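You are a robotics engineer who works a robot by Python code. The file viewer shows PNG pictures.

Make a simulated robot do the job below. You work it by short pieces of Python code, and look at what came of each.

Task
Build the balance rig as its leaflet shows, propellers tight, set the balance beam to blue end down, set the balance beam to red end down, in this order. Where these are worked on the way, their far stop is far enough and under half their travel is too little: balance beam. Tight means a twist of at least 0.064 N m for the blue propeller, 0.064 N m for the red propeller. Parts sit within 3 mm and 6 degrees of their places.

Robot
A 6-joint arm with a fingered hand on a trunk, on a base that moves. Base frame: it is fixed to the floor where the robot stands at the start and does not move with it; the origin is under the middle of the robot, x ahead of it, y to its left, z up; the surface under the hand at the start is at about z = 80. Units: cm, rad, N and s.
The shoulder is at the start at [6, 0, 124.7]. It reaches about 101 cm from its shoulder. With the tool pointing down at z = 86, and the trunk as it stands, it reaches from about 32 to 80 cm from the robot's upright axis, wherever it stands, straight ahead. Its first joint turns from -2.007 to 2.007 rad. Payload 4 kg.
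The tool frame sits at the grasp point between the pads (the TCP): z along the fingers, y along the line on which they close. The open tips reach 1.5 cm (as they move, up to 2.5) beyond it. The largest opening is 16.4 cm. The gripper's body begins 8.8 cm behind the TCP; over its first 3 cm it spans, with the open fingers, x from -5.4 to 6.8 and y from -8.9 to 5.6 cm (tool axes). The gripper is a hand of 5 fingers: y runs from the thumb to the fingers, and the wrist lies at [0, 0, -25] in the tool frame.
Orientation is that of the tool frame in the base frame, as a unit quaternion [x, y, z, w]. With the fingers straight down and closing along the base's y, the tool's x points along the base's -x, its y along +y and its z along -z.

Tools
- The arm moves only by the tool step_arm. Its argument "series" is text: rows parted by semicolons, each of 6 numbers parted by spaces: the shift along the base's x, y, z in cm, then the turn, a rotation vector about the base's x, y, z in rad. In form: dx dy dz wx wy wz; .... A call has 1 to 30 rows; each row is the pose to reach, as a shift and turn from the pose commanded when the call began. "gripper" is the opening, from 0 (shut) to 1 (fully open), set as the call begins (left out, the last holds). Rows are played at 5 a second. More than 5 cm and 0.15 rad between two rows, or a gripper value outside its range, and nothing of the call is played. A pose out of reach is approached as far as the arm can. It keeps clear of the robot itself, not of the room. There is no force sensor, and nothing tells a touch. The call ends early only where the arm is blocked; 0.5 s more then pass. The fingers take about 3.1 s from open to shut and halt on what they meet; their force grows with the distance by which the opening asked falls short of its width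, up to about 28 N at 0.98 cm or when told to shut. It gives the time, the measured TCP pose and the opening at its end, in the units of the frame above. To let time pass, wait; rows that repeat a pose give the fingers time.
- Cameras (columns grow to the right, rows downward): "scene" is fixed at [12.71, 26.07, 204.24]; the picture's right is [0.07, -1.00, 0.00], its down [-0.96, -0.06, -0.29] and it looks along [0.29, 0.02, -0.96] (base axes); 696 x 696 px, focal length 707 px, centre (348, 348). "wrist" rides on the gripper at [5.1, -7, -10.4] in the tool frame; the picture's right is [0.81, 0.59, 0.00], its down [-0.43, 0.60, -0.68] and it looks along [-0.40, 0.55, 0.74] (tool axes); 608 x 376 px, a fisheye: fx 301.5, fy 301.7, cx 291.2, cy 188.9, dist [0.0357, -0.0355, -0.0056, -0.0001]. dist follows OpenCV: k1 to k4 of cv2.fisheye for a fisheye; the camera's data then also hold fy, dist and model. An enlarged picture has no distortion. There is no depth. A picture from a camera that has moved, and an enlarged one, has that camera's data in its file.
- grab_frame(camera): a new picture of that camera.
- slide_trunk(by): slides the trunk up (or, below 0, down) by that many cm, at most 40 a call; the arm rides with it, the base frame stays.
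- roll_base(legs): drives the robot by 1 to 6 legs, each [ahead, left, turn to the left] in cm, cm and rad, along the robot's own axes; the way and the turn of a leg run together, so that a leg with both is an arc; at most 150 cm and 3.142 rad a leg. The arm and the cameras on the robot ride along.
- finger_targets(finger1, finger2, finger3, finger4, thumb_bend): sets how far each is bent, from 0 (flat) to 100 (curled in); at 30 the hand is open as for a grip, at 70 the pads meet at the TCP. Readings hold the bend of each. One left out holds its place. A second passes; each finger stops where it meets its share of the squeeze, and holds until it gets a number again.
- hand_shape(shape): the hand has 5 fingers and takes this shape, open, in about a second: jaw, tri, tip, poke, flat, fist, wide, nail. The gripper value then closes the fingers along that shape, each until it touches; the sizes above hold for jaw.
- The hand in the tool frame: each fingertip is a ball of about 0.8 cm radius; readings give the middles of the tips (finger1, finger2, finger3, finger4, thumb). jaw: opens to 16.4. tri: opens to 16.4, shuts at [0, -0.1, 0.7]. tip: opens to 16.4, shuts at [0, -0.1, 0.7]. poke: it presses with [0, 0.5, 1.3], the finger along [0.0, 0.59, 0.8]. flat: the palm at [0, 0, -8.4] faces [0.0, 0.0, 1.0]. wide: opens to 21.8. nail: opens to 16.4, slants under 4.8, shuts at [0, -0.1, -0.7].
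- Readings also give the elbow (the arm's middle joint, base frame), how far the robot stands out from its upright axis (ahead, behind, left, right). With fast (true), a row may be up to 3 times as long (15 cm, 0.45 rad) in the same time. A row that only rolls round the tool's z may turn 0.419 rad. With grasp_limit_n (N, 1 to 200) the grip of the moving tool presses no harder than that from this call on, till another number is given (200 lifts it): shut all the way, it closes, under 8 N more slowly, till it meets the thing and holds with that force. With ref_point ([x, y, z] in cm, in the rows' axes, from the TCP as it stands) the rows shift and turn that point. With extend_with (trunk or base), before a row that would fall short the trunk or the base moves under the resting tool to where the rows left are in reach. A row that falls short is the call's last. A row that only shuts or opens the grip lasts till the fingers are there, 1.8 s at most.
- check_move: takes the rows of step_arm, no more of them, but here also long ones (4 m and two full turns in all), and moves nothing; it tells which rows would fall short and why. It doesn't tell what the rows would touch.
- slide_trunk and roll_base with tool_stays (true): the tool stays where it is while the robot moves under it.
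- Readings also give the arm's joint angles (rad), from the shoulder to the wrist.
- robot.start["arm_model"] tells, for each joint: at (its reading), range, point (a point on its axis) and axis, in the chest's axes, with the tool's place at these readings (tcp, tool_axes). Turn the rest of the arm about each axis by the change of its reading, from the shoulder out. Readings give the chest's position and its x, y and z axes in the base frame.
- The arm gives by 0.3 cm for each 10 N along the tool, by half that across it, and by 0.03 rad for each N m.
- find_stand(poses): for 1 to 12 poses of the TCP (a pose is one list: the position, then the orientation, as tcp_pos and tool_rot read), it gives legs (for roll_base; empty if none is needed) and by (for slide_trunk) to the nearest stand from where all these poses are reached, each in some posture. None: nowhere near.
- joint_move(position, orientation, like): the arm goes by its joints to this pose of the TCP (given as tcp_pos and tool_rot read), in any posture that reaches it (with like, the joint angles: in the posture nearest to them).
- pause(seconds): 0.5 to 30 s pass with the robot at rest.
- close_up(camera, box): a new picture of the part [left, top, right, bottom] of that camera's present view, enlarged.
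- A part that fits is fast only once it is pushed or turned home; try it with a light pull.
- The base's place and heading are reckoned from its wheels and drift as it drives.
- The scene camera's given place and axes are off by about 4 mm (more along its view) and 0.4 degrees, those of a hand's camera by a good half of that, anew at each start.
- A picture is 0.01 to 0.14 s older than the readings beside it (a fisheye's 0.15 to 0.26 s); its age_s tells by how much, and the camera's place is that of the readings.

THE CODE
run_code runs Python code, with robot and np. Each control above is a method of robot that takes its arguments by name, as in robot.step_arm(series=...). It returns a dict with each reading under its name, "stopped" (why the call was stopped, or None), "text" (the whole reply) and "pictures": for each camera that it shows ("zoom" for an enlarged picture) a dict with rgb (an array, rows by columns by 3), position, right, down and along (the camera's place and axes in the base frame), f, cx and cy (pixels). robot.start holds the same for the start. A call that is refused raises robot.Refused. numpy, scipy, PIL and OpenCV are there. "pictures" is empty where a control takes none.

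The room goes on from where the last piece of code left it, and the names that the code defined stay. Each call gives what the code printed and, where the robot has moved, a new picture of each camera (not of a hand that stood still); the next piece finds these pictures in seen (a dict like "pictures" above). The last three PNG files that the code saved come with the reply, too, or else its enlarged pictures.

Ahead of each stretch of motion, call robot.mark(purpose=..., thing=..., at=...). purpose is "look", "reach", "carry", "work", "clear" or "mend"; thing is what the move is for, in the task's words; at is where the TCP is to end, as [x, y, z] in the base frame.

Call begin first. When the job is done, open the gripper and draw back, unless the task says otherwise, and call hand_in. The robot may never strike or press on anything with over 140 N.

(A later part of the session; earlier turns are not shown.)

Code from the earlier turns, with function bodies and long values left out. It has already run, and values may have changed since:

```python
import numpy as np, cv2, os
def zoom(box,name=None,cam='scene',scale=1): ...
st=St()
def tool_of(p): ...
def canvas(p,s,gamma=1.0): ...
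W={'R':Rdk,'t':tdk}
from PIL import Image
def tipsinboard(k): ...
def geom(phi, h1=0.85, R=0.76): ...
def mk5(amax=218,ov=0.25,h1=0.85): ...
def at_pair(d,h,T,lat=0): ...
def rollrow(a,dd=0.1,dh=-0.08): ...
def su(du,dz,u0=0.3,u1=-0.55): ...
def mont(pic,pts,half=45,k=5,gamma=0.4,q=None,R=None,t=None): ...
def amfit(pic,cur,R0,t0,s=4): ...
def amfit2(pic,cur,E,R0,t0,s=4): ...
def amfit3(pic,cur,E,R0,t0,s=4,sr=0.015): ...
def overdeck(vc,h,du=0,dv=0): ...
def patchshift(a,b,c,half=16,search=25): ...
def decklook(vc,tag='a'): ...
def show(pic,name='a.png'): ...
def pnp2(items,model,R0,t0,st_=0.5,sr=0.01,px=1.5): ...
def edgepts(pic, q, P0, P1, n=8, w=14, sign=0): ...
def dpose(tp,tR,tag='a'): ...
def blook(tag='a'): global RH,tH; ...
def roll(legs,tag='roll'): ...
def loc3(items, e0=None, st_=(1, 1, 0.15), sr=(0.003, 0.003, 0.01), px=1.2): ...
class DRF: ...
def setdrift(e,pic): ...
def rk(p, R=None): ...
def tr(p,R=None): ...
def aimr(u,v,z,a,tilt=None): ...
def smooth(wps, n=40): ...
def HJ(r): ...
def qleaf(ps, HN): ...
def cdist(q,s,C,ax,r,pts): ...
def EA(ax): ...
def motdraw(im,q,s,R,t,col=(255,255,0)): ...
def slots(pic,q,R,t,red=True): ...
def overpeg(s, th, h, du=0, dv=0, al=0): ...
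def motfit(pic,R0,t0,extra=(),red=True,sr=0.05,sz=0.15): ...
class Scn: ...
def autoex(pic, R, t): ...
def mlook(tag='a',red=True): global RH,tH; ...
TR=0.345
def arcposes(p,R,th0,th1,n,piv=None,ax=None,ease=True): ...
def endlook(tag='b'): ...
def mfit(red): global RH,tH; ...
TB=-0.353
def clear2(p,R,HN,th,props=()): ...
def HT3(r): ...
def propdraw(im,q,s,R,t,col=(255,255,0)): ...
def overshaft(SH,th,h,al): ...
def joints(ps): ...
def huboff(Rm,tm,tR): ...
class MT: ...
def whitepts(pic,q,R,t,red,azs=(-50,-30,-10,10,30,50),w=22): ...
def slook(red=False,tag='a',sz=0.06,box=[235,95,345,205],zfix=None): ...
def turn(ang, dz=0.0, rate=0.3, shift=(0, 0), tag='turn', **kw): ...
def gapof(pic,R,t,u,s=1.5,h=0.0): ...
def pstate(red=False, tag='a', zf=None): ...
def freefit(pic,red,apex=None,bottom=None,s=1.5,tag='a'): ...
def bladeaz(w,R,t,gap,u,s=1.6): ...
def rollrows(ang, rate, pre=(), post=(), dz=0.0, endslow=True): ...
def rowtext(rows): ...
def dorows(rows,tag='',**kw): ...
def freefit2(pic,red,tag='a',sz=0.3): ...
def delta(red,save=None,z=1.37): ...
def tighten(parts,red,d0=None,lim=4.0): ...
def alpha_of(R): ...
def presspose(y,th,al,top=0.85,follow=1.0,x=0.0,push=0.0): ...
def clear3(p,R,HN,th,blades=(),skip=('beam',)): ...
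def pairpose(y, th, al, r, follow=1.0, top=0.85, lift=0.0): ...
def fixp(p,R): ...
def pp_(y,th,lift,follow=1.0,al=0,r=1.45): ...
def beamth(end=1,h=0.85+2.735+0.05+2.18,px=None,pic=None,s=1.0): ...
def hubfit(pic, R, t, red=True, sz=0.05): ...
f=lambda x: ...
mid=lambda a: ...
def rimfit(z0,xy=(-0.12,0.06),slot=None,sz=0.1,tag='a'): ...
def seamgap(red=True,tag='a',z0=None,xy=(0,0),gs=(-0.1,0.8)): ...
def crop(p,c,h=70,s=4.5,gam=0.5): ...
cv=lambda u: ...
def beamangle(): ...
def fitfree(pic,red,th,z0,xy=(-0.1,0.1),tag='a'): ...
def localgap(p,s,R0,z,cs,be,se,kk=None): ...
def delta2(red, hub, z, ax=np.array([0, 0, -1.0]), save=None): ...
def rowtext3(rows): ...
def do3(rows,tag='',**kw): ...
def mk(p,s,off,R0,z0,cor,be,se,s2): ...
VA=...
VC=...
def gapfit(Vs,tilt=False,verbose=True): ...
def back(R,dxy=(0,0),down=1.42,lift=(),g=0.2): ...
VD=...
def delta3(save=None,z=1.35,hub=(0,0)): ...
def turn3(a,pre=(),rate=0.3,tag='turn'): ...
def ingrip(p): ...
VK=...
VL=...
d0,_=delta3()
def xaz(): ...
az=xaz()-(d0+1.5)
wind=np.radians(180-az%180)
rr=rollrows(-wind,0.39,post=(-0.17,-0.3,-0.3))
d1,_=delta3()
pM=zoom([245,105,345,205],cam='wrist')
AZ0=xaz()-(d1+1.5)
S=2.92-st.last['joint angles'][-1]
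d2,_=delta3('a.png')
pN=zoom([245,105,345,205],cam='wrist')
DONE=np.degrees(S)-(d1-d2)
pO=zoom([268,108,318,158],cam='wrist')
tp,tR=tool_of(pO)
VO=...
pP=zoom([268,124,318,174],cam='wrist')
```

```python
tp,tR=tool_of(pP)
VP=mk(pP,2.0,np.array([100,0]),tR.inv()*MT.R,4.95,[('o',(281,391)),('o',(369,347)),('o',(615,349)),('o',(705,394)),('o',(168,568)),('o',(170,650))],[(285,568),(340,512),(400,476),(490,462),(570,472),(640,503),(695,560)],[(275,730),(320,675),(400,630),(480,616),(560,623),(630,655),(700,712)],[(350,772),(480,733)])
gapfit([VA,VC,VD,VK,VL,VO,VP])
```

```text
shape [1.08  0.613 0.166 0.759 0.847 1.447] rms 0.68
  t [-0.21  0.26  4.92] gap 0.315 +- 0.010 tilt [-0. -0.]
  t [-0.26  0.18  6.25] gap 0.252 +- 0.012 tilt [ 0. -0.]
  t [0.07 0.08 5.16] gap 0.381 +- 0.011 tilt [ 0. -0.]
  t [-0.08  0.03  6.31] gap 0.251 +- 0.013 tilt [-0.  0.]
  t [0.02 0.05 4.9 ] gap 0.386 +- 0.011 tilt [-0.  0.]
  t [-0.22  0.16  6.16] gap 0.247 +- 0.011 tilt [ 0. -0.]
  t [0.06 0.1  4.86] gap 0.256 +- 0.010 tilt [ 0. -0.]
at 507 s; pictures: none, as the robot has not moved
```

```python
def progress(d,expect):
    p=AZ0-(xaz()-(d+1.5)); return expect+((p-expect+90)%180-90)
def stroke(push=0.15,end=2.9):
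    global DONE
    r=do3([(np.zeros(3),0)]*2,'grip',gripper=0.0); d1,_=delta3(); DONE=progress(d1,DONE)
    S=end-st.last['joint angles'][-1]; rr=rollrows(S,0.37,pre=(-push,),dz=-0.08*S/6.283); r=do3([(np.array([0,0,z]),x) for z,x in rr],'turn'); d2,pk=delta3('a.png')
    DONE=progress(d2,DONE+np.degrees(S)); print('DONE %.0f of 1440, lag %.1f'%(DONE,d1-d2)); return abs(d1-d2)<8 and not r['stopped'],d2
def regrip(R,push=0.15):
    p=push; return back(-R,down=1.35,lift=(p,p,p+0.05,p+0.45,p+0.95,p+1.35))
ok,d=stroke()
if ok:
    r=regrip(5.8); dn,_=delta3('b.png'); beamangle()
```

```text
grip t 508.6 stopped None uvz [50.738 19.731 92.14 ] err(uvz) [-0.077  0.122  0.257] rot err [-0.006  0.001  0.006] open 1.18
joint -0.349 err in beam axes [-0.077  0.202  0.201] [[0.81, 1.13, 0.64], [-0.79, 1.05, 0.61]] [0.01, -1.21, 0.5]
delta 14.1 (peak 1.00)
turn t 511.4 stopped None uvz [50.823 19.701 92.12 ] err(uvz) [0.008 0.027 0.417] rot err [ 0.003 -0.007  0.004] open 1.29
joint 2.861 err in beam axes [0.008 0.167 0.383] [[0.8, 0.99, 0.58], [-0.82, 0.99, 0.56]] [-0.02, -1.29, 0.59]
delta 10.7 (peak 1.00)
DONE 493 of 1440, lag 3.4
back t 517.0 stopped None uvz [50.851 19.691 92.07 ] err(uvz) [0.036 0.068 0.226] rot err [-0.004 -0.004  0.003] open 3.29
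joint -2.904 err in beam axes [0.036 0.14  0.19 ] [[1.41, 1.94, 0.52], [-1.43, 1.87, 0.63]] [0.03, -2.42, 0.7]
delta -18.4 (peak 1.00)
beam angle 0.347 blue blade az 113.2 r 6.38 [1.  0.7 0.9 0.7 0.7]
at 517 s; pictures: scene, wrist, a.png, b.png
```

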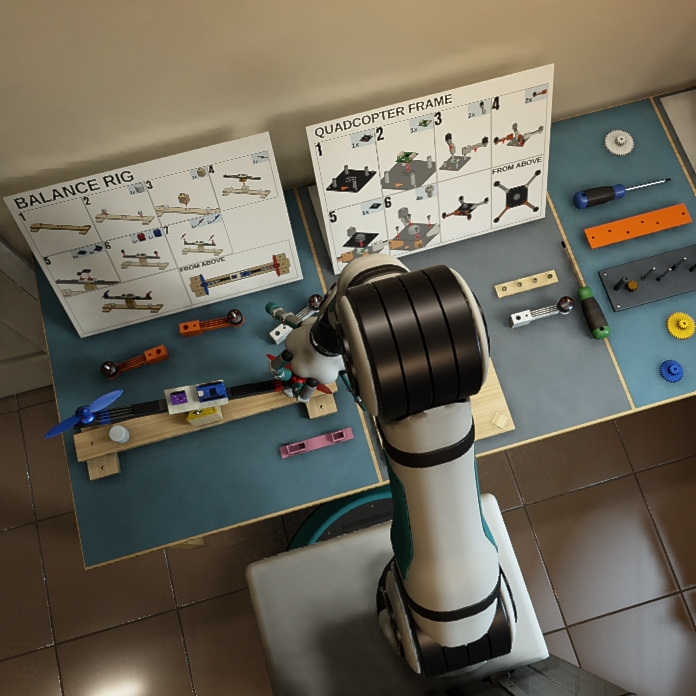

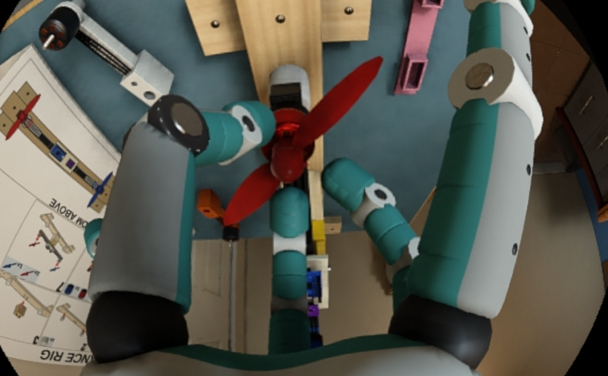

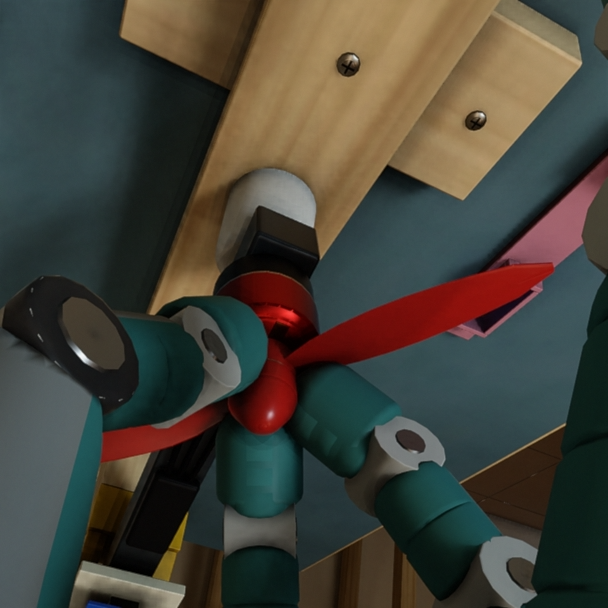

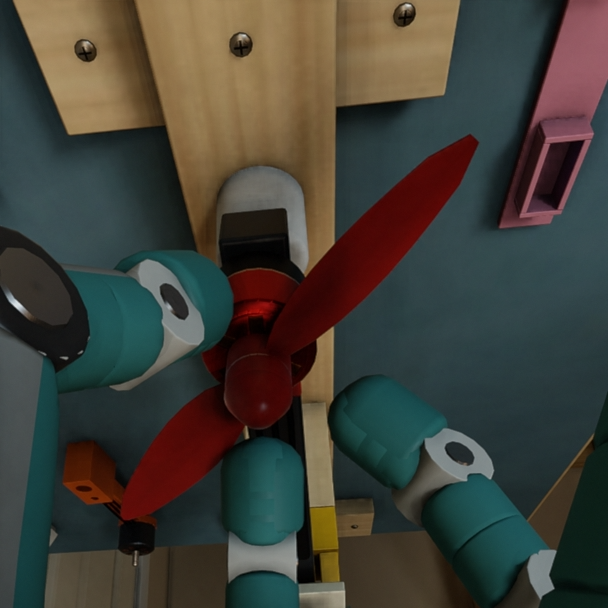

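```python
ok,d=stroke()
if ok:
    Rn_=np.radians(180+13-d); print('return',Rn_)
    r=regrip(Rn_); dn,_=delta3(); beamangle()
    pQ=zoom([268,124,318,174],cam='wrist'); Image.fromarray(canvas(pQ,2.0,0.45)[0:1000,100:1100]).save('b.png')
```

```text
grip t 518.5 stopped None uvz [50.841 19.663 92.06 ] err(uvz) [0.026 0.04  0.216] rot err [-0.004 -0.004  0.003] open 0.73
joint -2.908 err in beam axes [0.026 0.11  0.19 ] [[0.72, 1.02, 0.73], [-0.72, 1.18, 0.63]] [-0.11, -1.28, 0.67]
delta -13.7 (peak 1.00)
turn t 522.7 stopped None uvz [50.795 19.743 91.98 ] err(uvz) [-0.019  0.044  0.347] rot err [ 0.001 -0.008  0.009] open 0.71
joint 2.873 err in beam axes [-0.019  0.159  0.312] [[0.72, 1.02, 0.73], [-0.6, 1.16, 0.7]] [-0.11, -1.28, 0.67]
delta -14.5 (peak 1.00)
DONE 828 of 1440, lag 0.8
return 3.6211823112803074
back t 527.3 stopped None uvz [50.578 19.788 91.99 ] err(uvz) [-0.237  0.14   0.216] rot err [-0.004  0.002  0.007] open 3.38
joint -0.714 err in beam axes [-0.237  0.205  0.155] [[1.47, 2.03, 0.62], [-1.44, 1.94, 0.61]] [-0.02, -2.37, 0.7]
delta 14.6 (peak 1.00)
beam angle 0.347 blue blade az 113.2 r 6.38 [1.  0.7 0.9 0.7 0.7]
at 527 s; pictures: scene, wrist, a.png, b.png
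```

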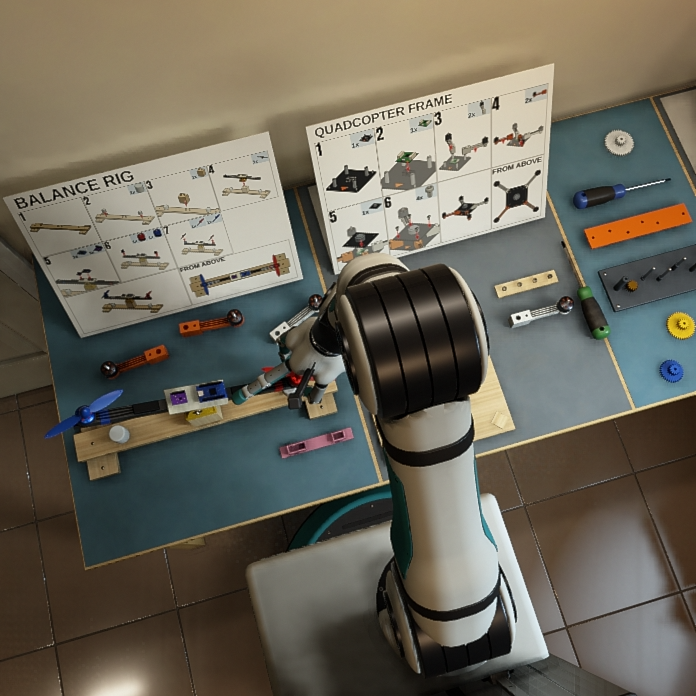

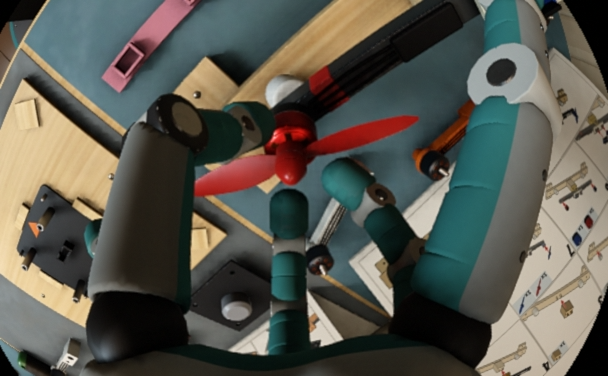

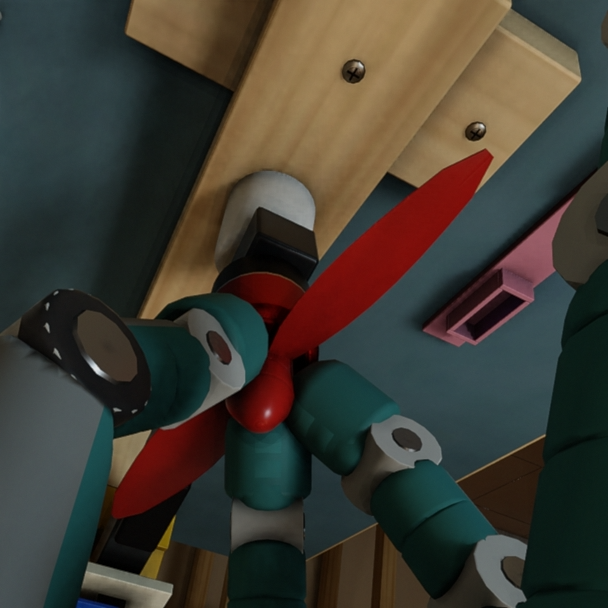

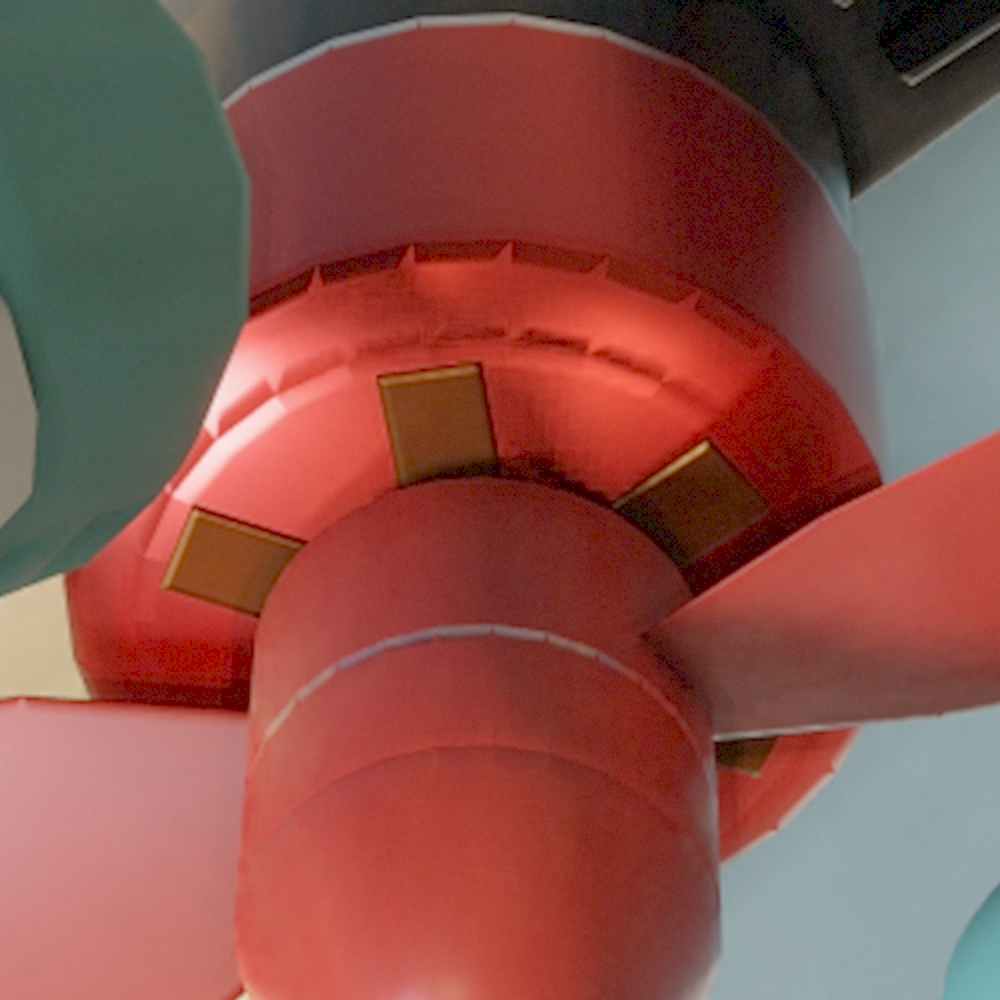

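```python
tp,tR=tool_of(pQ)
VQ=mk(pQ,2.0,np.array([100,0]),tR.inv()*MT.R,4.8,[('o',(377,376)),('o',(481,363)),('o',(193,507)),('o',(161,586)),('o',(708,440)),('o',(769,507)),('o',(759,774))],[(262,612),(305,545),(400,487),(480,476),(560,486),(620,514),(680,572)],[(270,735),(340,667),(410,637),(480,629),(550,638),(620,667),(690,725)],[(330,782),(480,745),(620,780)])
gapfit([VA,VC,VD,VO,VP,VQ]); print('expected',0.32-0.08*DONE/360)
ok,d=stroke()
if ok:
    r=regrip(5.8); dn,_=delta3(); beamangle()
    pR=zoom([268,124,318,174],cam='wrist'); Image.fromarray(canvas(pR,2.0,0.45)[0:1000,100:1100]).save('b.png')
```

```text
shape [1.078 0.615 0.166 0.757 0.845 1.441] rms 0.67
  t [-0.2   0.25  4.9 ] gap 0.313 +- 0.010 tilt [-0.  0.]
  t [-0.25  0.16  6.23] gap 0.250 +- 0.012 tilt [ 0. -0.]
  t [0.08 0.07 5.14] gap 0.378 +- 0.011 tilt [ 0. -0.]
  t [-0.21  0.15  6.14] gap 0.244 +- 0.011 tilt [0. 0.]
  t [0.07 0.09 4.84] gap 0.255 +- 0.010 tilt [ 0. -0.]
  t [-0.02  0.15  4.79] gap 0.137 +- 0.010 tilt [0. 0.]
expected 0.13595880617849662
grip t 529.0 stopped None uvz [50.587 19.785 91.99 ] err(uvz) [-0.227  0.137  0.216] rot err [-0.004  0.003  0.004] open 0.98
joint -0.714 err in beam axes [-0.227  0.202  0.157] [[0.83, 1.25, 0.78], [-0.8, 1.12, 0.57]] [0.03, -0.98, 0.6]
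delta 15.0 (peak 1.00)
turn t 532.0 stopped None uvz [50.785 19.863 91.87 ] err(uvz) [-0.03   0.149  0.28 ] rot err [ 0.002 -0.004  0.005] open 1.07
joint 2.868 err in beam axes [-0.029  0.235  0.213] [[0.82, 1.11, 0.7], [-0.78, 0.98, 0.57]] [-0.05, -1.21, 0.58]
delta 11.1 (peak 1.00)
DONE 1033 of 1440, lag 3.9
back t 537.6 stopped None uvz [50.864 19.58  91.95 ] err(uvz) [ 0.05  -0.084  0.219] rot err [-0.002 -0.003  0.004] open 3.45
joint -2.913 err in beam axes [ 0.05  -0.005  0.234] [[1.35, 1.99, 0.63], [-1.44, 1.93, 0.66]] [0.02, -2.52, 0.58]
delta -17.8 (peak 1.00)
beam angle 0.347 blue blade az 113.2 r 6.38 [1.  0.7 0.9 0.7 0.7]
at 538 s; pictures: scene, wrist, a.png, b.png
```

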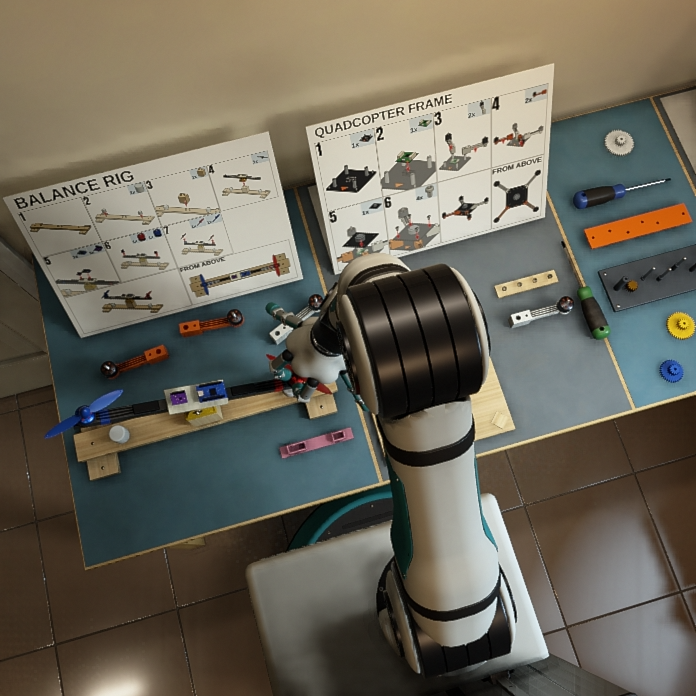

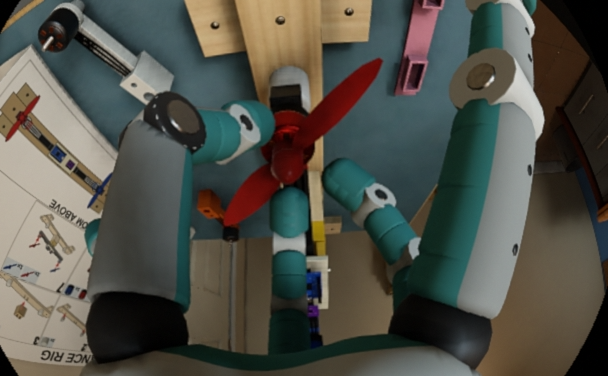

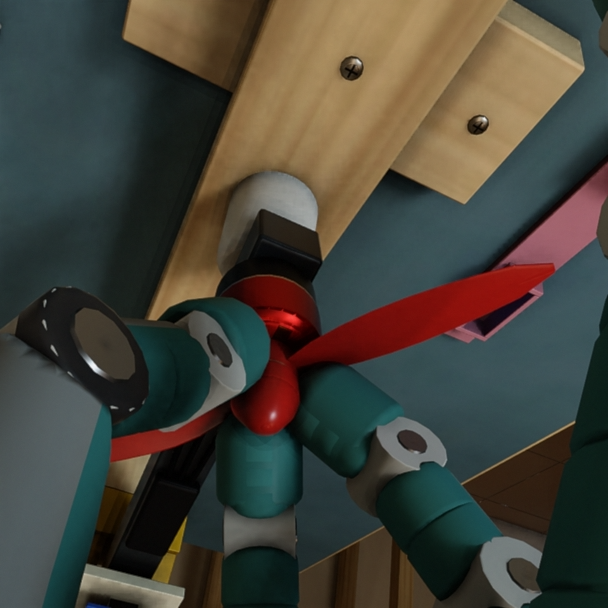

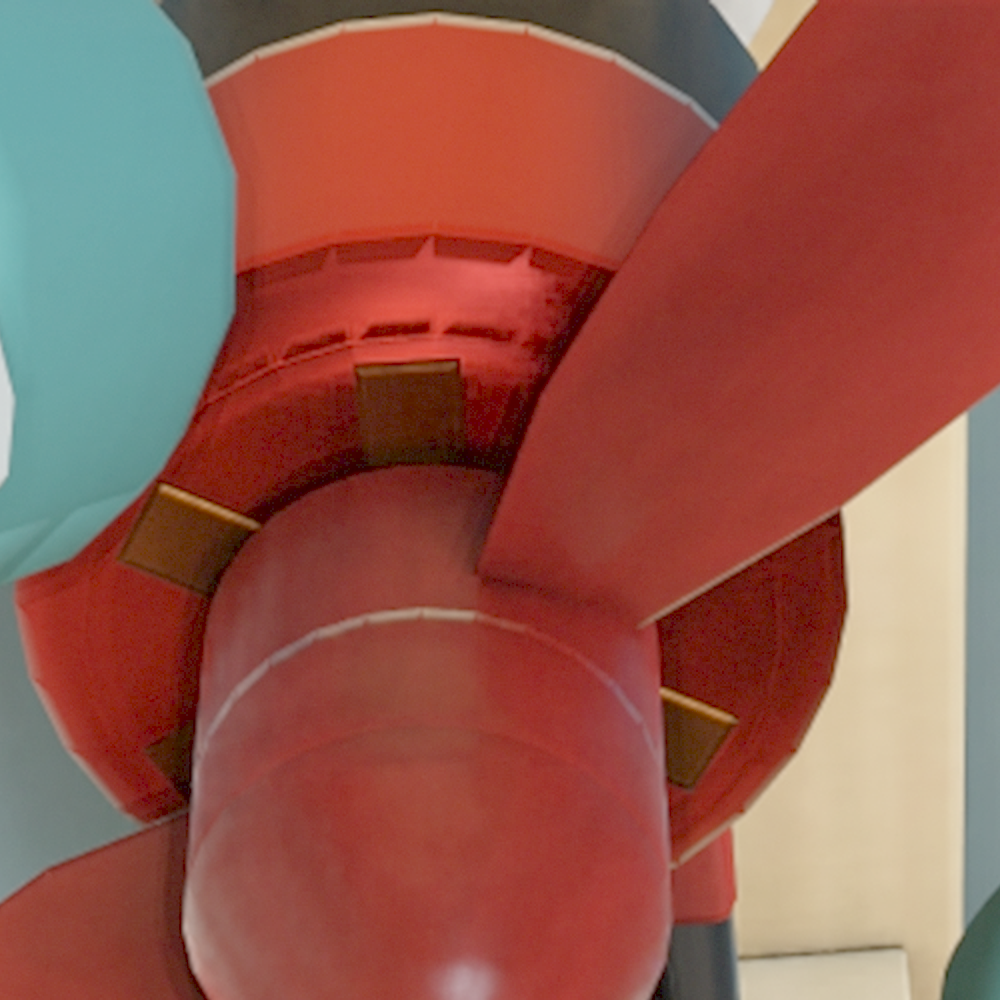

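```python
ok,d=stroke()
if ok:
    Rn_=np.radians(180+15-d); print('return',Rn_)
    r=regrip(Rn_); dn,_=delta3(); beamangle()
    pS=zoom([268,124,318,174],cam='wrist'); Image.fromarray(canvas(pS,2.0,0.45)[0:1000,100:1100]).save('b.png')
```

```text
grip t 539.7 stopped None uvz [50.84  19.631 91.95 ] err(uvz) [ 0.026 -0.033  0.219] rot err [-0.001 -0.     0.004] open 1.03
joint -2.915 err in beam axes [0.026 0.043 0.217] [[0.64, 1.01, 0.71], [-0.68, 1.14, 0.71]] [0.01, -1.31, 0.62]
delta -14.5 (peak 1.00)
turn t 543.9 stopped None uvz [50.753 19.832 91.9  ] err(uvz) [-0.062  0.093  0.38 ] rot err [ 0.005 -0.007  0.005] open 1.07
joint 2.88 err in beam axes [-0.062  0.216  0.326] [[0.72, 1.05, 0.57], [-0.71, 1.06, 0.54]] [0.01, -1.31, 0.62]
delta -15.2 (peak 1.00)
DONE 1368 of 1440, lag 0.7
return 3.6682250703154535
back t 548.6 stopped None uvz [50.708 19.827 91.91 ] err(uvz) [-0.106  0.138  0.249] rot err [-0.001  0.004  0.009] open 3.43
joint -0.759 err in beam axes [-0.106  0.214  0.187] [[1.51, 2.04, 0.57], [-1.35, 1.96, 0.64]] [0.0, -2.51, 0.5]
delta 17.6 (peak 1.00)
beam angle 0.347 blue blade az 113.2 r 6.38 [1.  0.7 0.9 0.7 0.7]
at 549 s; pictures: scene, wrist, a.png, b.png
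```

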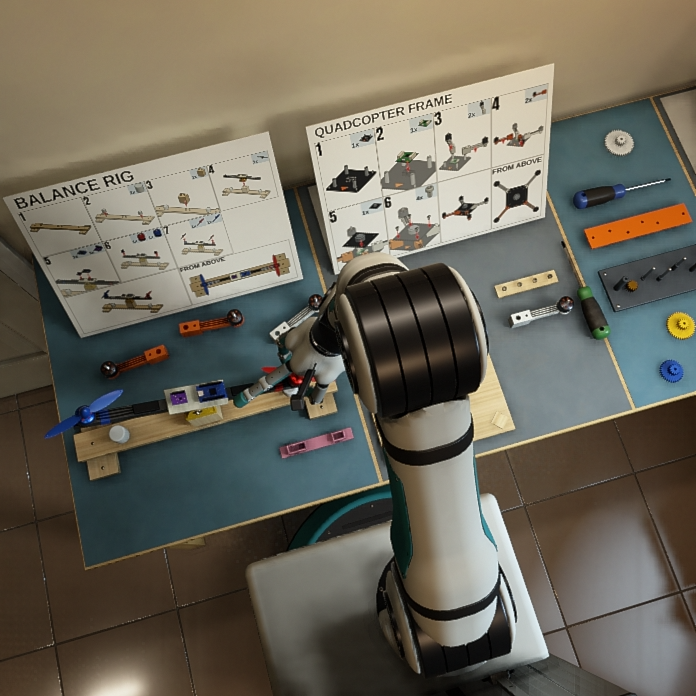

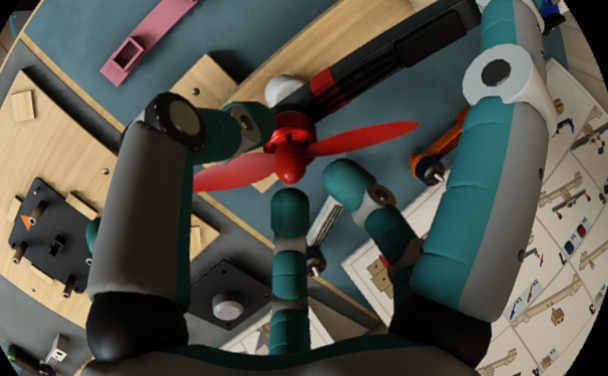

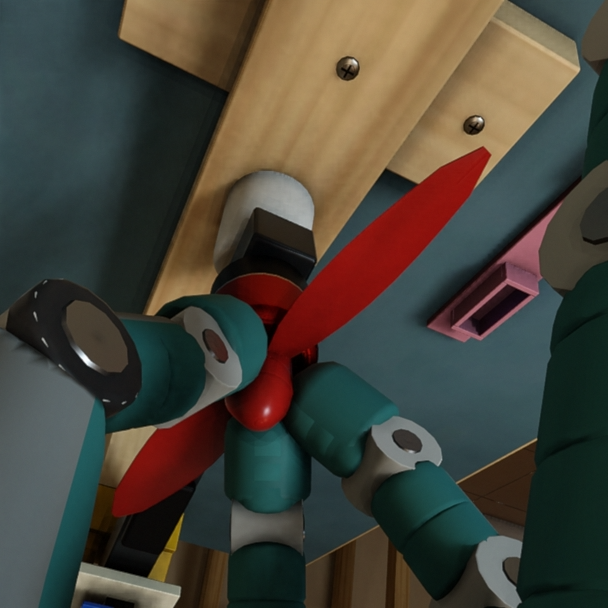

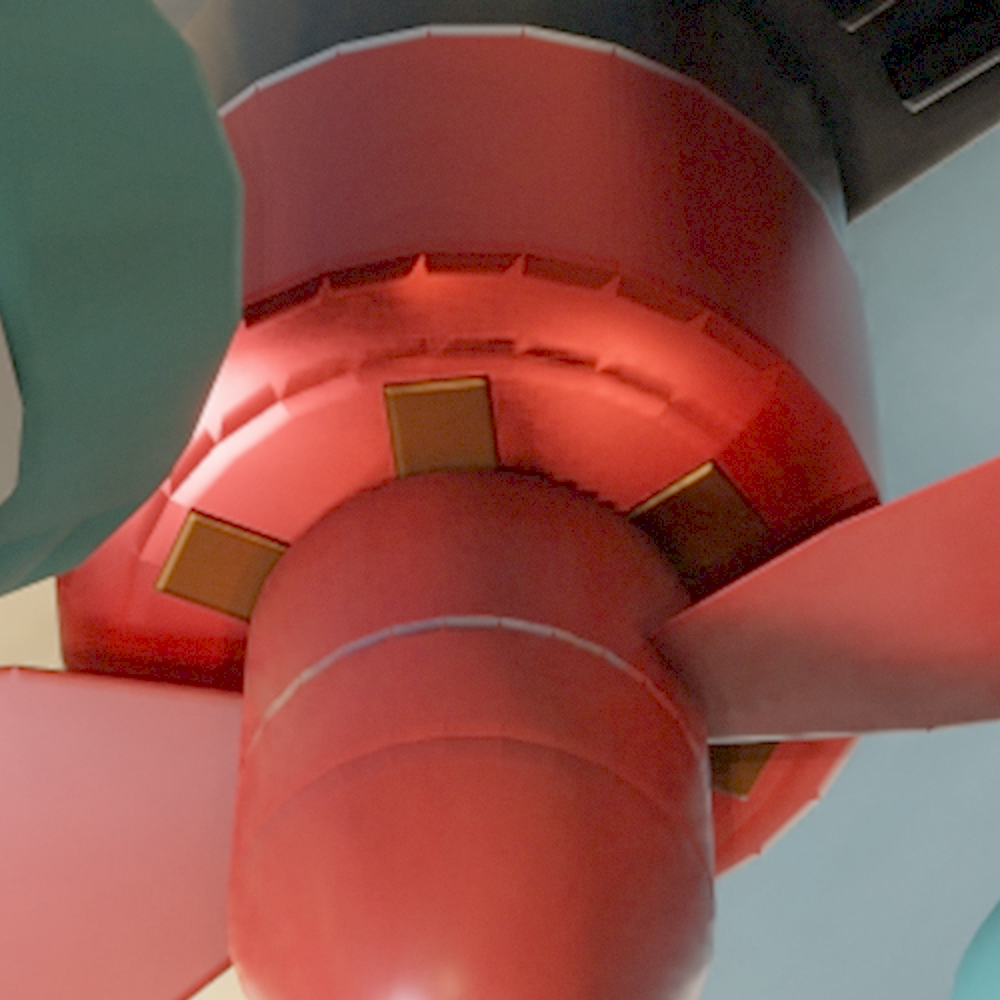

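```python
r=do3([(np.zeros(3),0)]*2,'grip',gripper=0.0,grasp_limit_n=20); d1,_=delta3(); DONE=progress(d1,DONE); S=np.radians(1440-DONE+32); print(DONE,S)
rr=rollrows(S,0.25,pre=(-0.15,),dz=-0.02); r=do3([(np.array([0,0,z]),x) for z,x in rr+[rr[-1]]],'tighten'); d2,pk=delta3('a.png')
DONE=progress(d2,DONE+np.degrees(S)-20); print('DONE %.0f of 1440, lag %.1f'%(DONE,d1-d2))
pT=zoom([245,105,345,205],cam='wrist'); Image.fromarray(canvas(pT,1.5,0.5)).save('b.png')
```

```text
grip t 550.7 stopped None uvz [50.759 19.819 91.91 ] err(uvz) [-0.056  0.131  0.249] rot err [-0.005  0.002  0.007] open 0.74
joint -0.759 err in beam axes [-0.056  0.207  0.19 ] [[0.71, 1.09, 0.82], [-0.73, 1.0, 0.67]] [0.0, -1.18, 0.68]
delta 16.9 (peak 1.00)
1369.8835302465409 1.7822686177110638
tighten t 553.4 stopped None uvz [50.697 19.884 91.7  ] err(uvz) [-0.118  0.138  0.199] rot err [0.001 0.004 0.006] open 0.74
joint 1.012 err in beam axes [-0.117  0.197  0.14 ] [[0.96, 0.91, 0.74], [-0.53, 1.03, 0.67]] [0.0, -1.18, 0.68]
delta -1.9 (peak 1.00)
DONE 1453 of 1440, lag 18.9
at 553 s; pictures: scene, wrist, a.png, b.png
```

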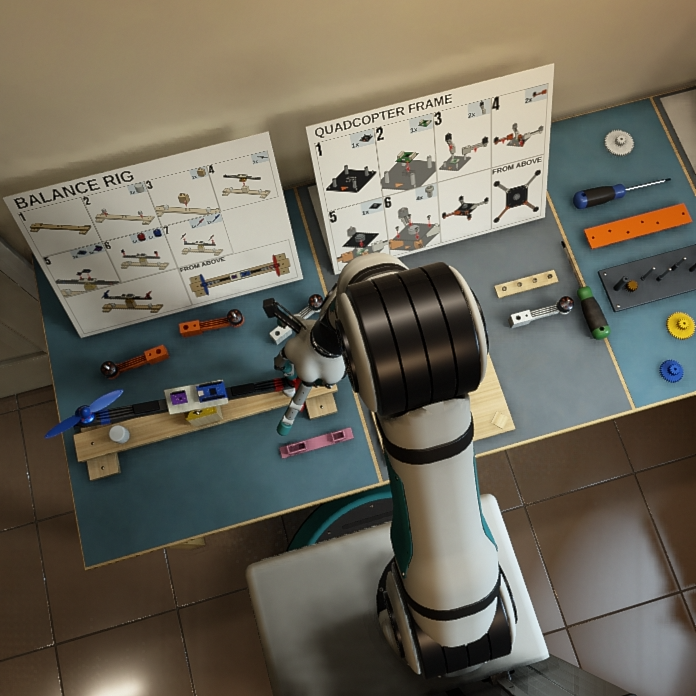

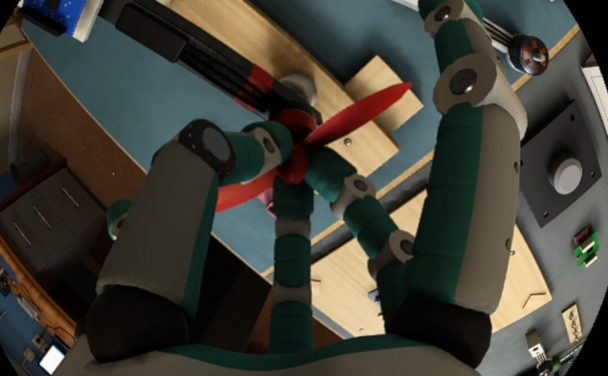

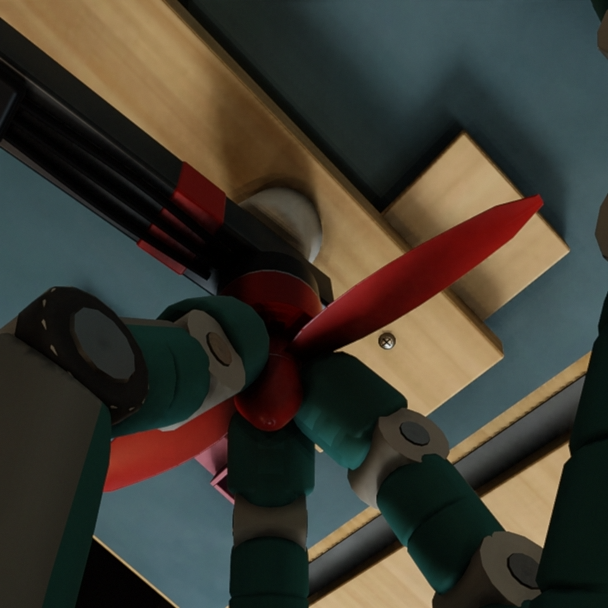

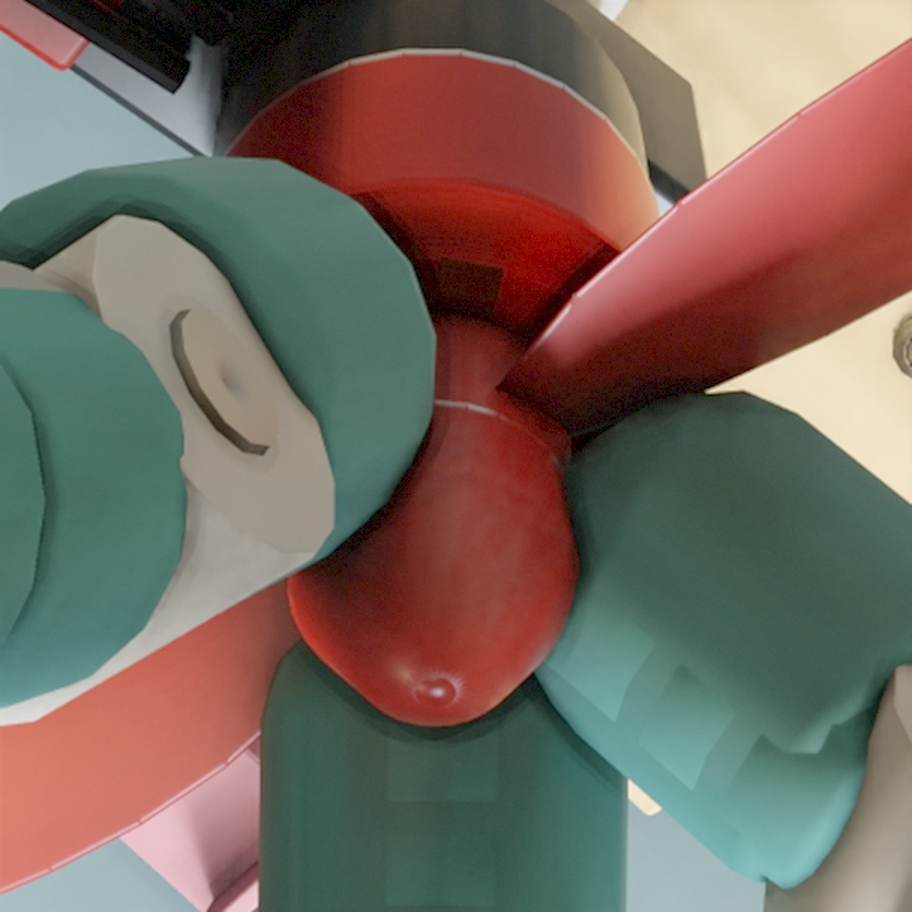

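```python
r=do3([(np.zeros(3),a) for a in(0.06,0.15,0.24,0.3,0.32,0.32)],'tighten'); d3,pk=delta3('a.png')
D2=progress(d3,DONE); print('DONE %.0f, moved %.1f of 18.3'%(D2,D2-DONE)); DONE=D2
pT=zoom([245,105,345,205],cam='wrist'); Image.fromarray(canvas(pT,1.5,0.5)).save('b.png')
```

```text
tighten t 555.0 stopped None uvz [50.752 19.949 91.72 ] err(uvz) [-0.063  0.203  0.219] rot err [ 0.004 -0.001  0.008] open 0.74
joint 1.319 err in beam axes [-0.062  0.265  0.137] [[0.95, 0.91, 0.68], [-0.47, 0.64, 0.67]] [0.08, -1.21, 0.61]
delta -15.7 (peak 1.00)
DONE 1458, moved 4.5 of 18.3
at 555 s; pictures: scene, wrist, a.png, b.png
```

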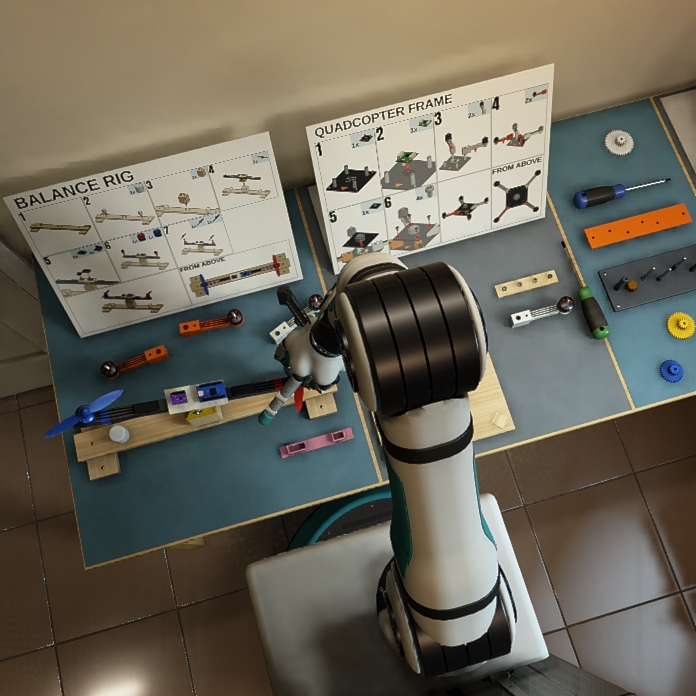

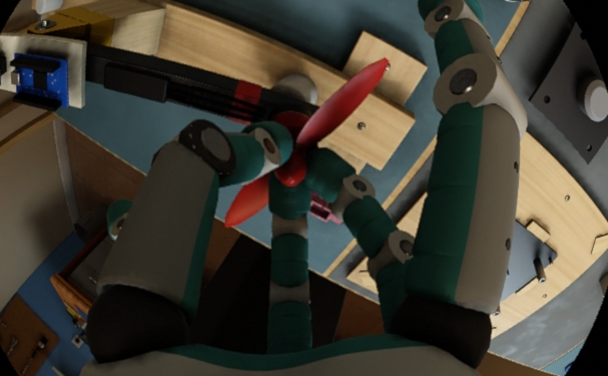

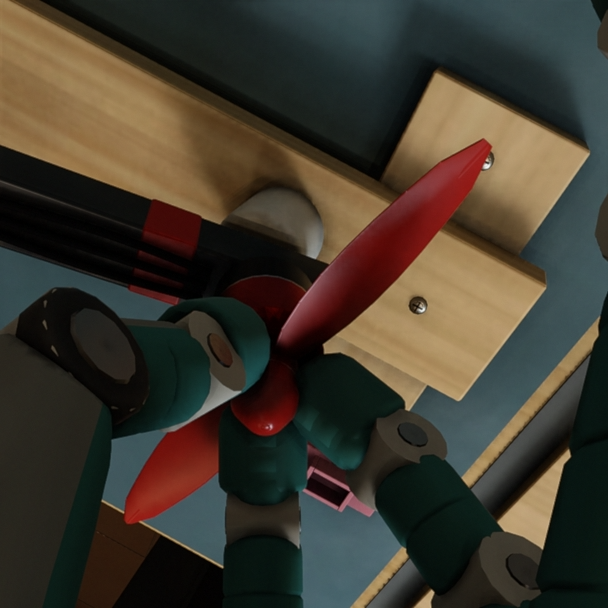

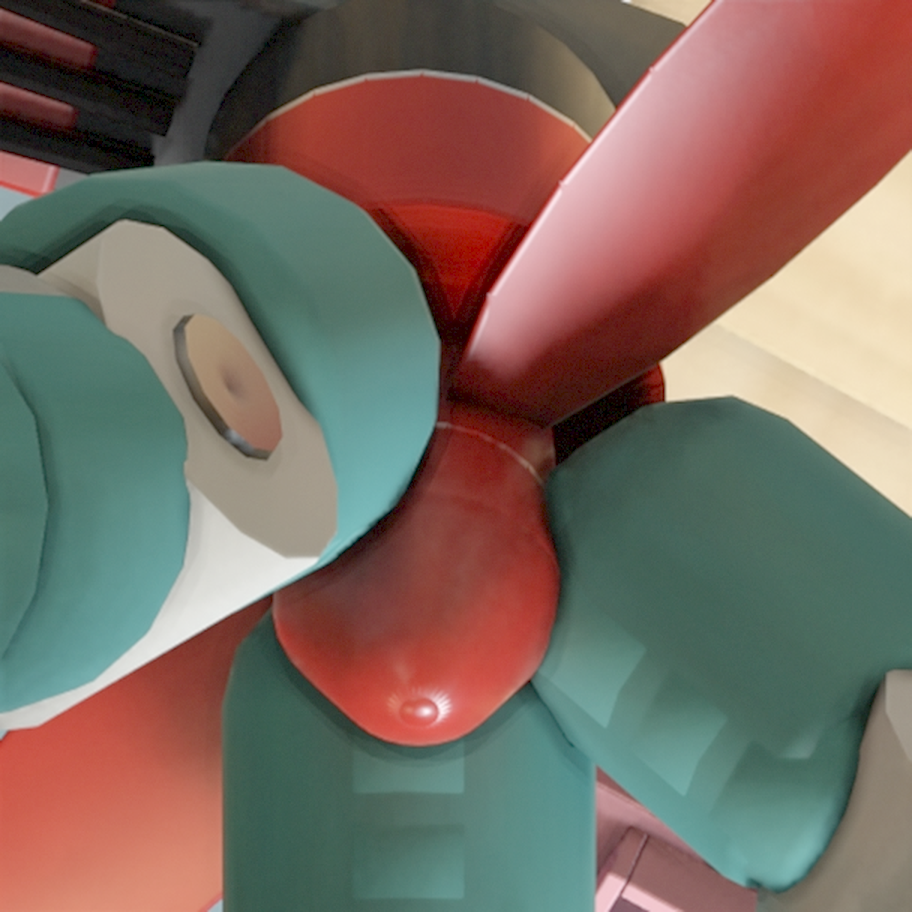

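```python
s0=zoom([275,375,325,425])
r=do3([(np.zeros(3),a) for a in(0.05,0.12,0.19,0.24,0.26,0.26)],'tighten'); d4,pk=delta3('a.png')
D2=progress(d4,DONE); print('DONE %.0f, moved %.1f of 14.9'%(D2,D2-DONE)); DONE=D2
s1=zoom([275,375,325,425]); Image.fromarray(np.hstack([canvas(s0,1.0,0.7),canvas(s1,1.0,0.7)])).save('b.png')
```

```text
tighten t 556.7 stopped None uvz [50.773 19.92  91.72 ] err(uvz) [-0.041  0.174  0.219] rot err [ 0.002 -0.007  0.021] open 0.74
joint 1.562 err in beam axes [-0.041  0.238  0.147] [[0.93, 0.8, 0.71], [-0.47, 0.96, 0.63]] [0.08, -1.21, 0.61]
delta -30.2 (peak 1.00)
DONE 1458, moved 0.5 of 14.9
at 557 s; pictures: scene, wrist, a.png, b.png
```

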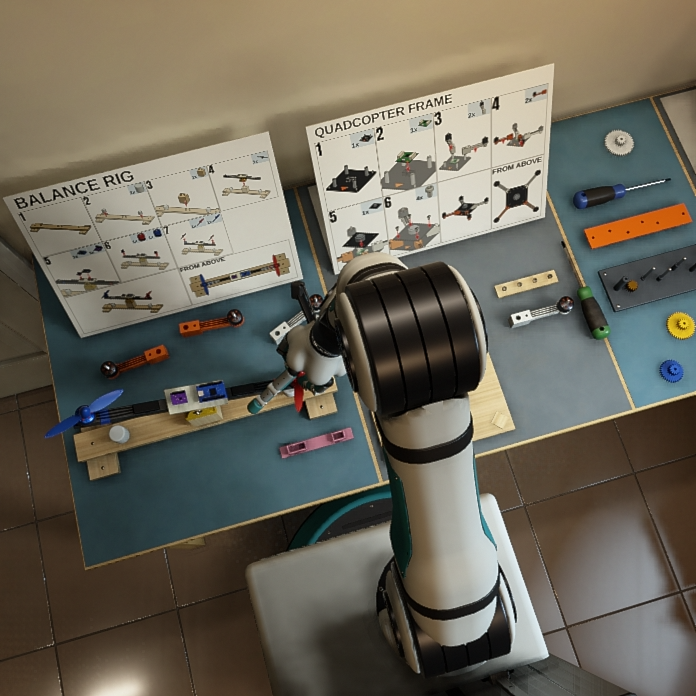

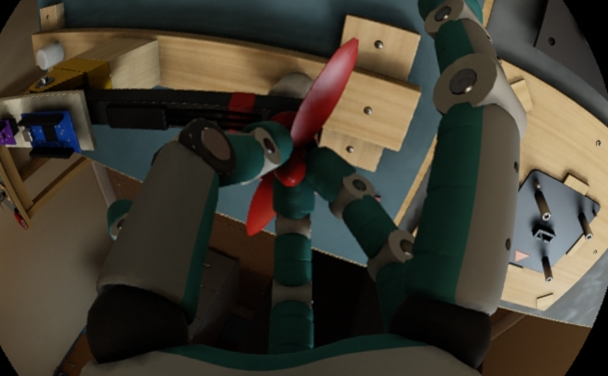

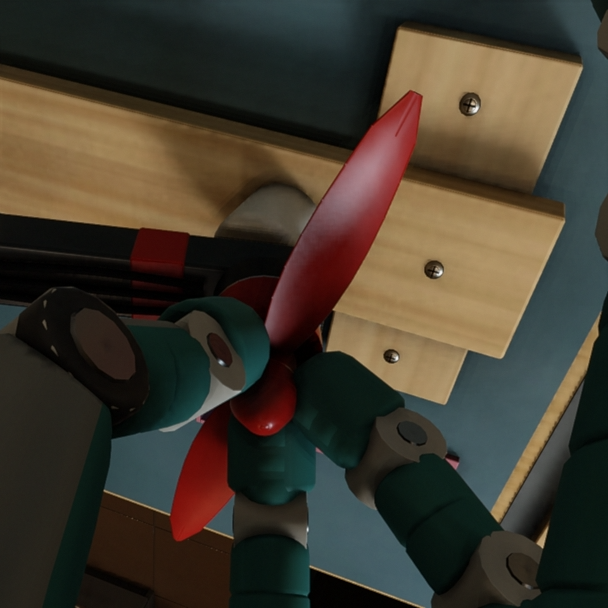

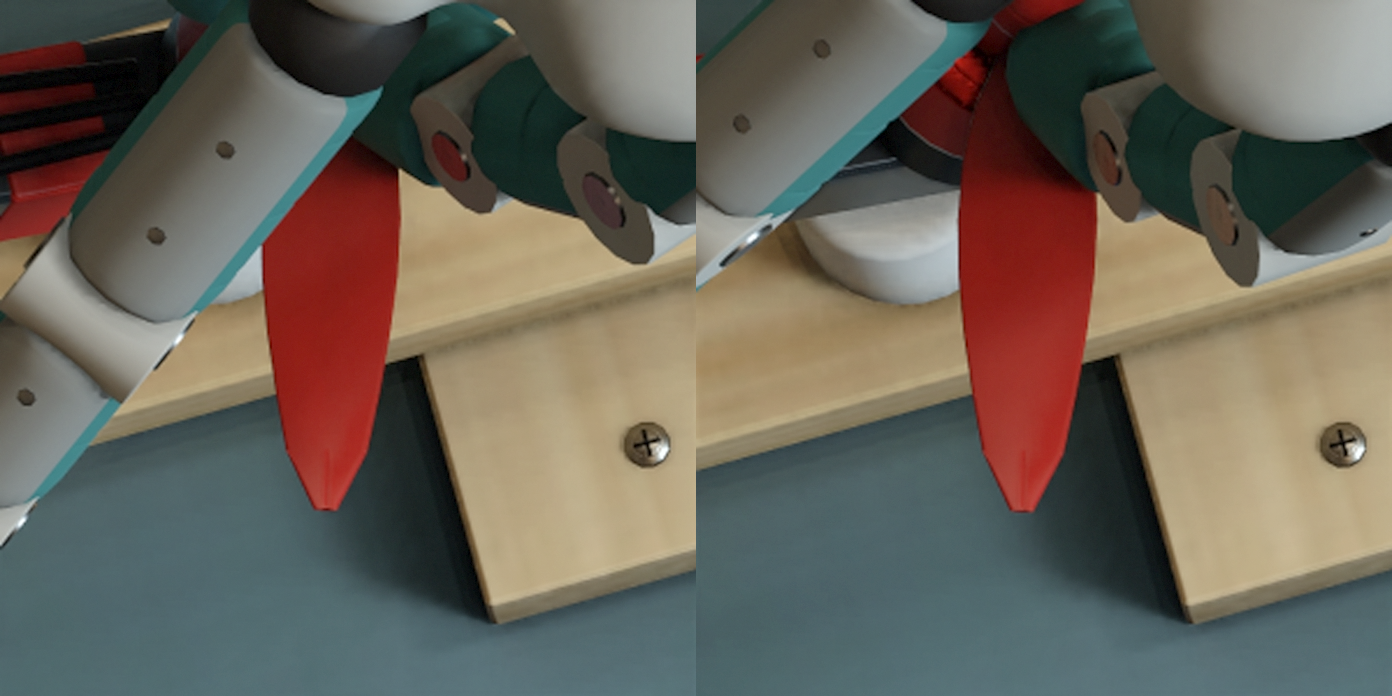

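```python
AZR=(AZ0-DONE)%180; print('red blade az',AZR); BLD=((1,113.3),(-1,AZR))
def worst(y,al,r,top,ths,skip=('beam',)):
    o=[]
    for lift in(0,0.8,1.6,2.4,3.2,4.5):
        o+=clear3(*pairpose(y,ths[0],al,r,1.0,top=top,lift=lift),HT3(r),ths[0],blades=BLD,skip=skip)[:1]
    o+=clear3(*pairpose(y,ths[1],al,r,1.0,top=top),HT3(r),ths[1],blades=BLD,skip=skip)[:1]
    return min(o)
for side,ths in((1,(TR,TB)),(-1,(TB,TR))):
    res=[]
    for y in(7.0,7.5,8.0,8.5,11.0,11.5,12.0):
        for al in range(-180,180,15):
            for r in(1.0,1.45,2.4):
                if abs(np.sin(np.radians(al)))*r*0.59>0.5: continue
                res.append((worst(side*y,al,r,1.3 if y<10 else 0.85,ths,('beam','esc')),y,al,r))
    res.sort(reverse=True); print(side); [print('  ',x) for x in res[:14]]
```

```text
red blade az 160.3165237583928
1
   ((1.1, 'boards', 'f2'), 8.5, -180, 1.0)
   ((0.9, 'boards', 'f2'), 8.5, -180, 1.45)
   ((0.7, 'boards', 'f2'), 8.0, -180, 1.0)
   ((0.6, 'blade', 'f3'), 8.0, 135, 1.0)
   ((0.5, 'boards', 'f2'), 8.5, -165, 1.0)
   ((0.5, 'blade', 'th'), 11.0, -165, 2.4)
   ((0.5, 'blade', 'f2'), 8.0, 45, 1.0)
   ((0.4, 'boards', 'f2'), 8.5, -165, 1.45)
   ((0.4, 'boards', 'f2'), 8.5, -180, 2.4)
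   ((0.4, 'boards', 'f2'), 8.0, -180, 1.45)
   ((0.4, 'blade', 'f3'), 8.5, 135, 1.0)
   ((0.3, 'boards', 'f1'), 7.5, 165, 2.4)
   ((0.3, 'blade', 'f3'), 11.5, -165, 2.4)
   ((0.3, 'blade', 'f2'), 8.5, 45, 1.0)
-1
   ((1.9, 'deck', 'f1'), 11.0, 0, 1.0)
   ((1.8, 'boards', 'f3'), 11.0, 135, 1.0)
   ((1.8, 'blade', 'f2'), 11.0, 150, 1.0)
   ((1.7, 'mot', 'f3'), 11.0, 0, 1.45)
   ((1.6, 'blade', 'f2'), 11.0, 150, 1.45)
   ((1.5, 'mot', 'f3'), 11.5, 0, 1.0)
   ((1.5, 'blade', 'th'), 11.5, 135, 1.0)
   ((1.3, 'mot', 'f3'), 11.5, 0, 1.45)
   ((1.3, 'blade', 'th'), 11.0, 15, 1.0)
   ((1.3, 'blade', 'f2'), 11.5, 150, 1.0)
   ((1.2, 'mot', 'f3'), 11.0, 0, 2.4)
   ((1.2, 'blade', 'f2'), 11.5, 150, 1.45)
   ((1.1, 'mot', 'f3'), 12.0, 0, 1.0)
   ((1.1, 'boards', 'f2'), 8.5, 0, 1.0)
at 557 s; pictures: none, as the robot has not moved
```

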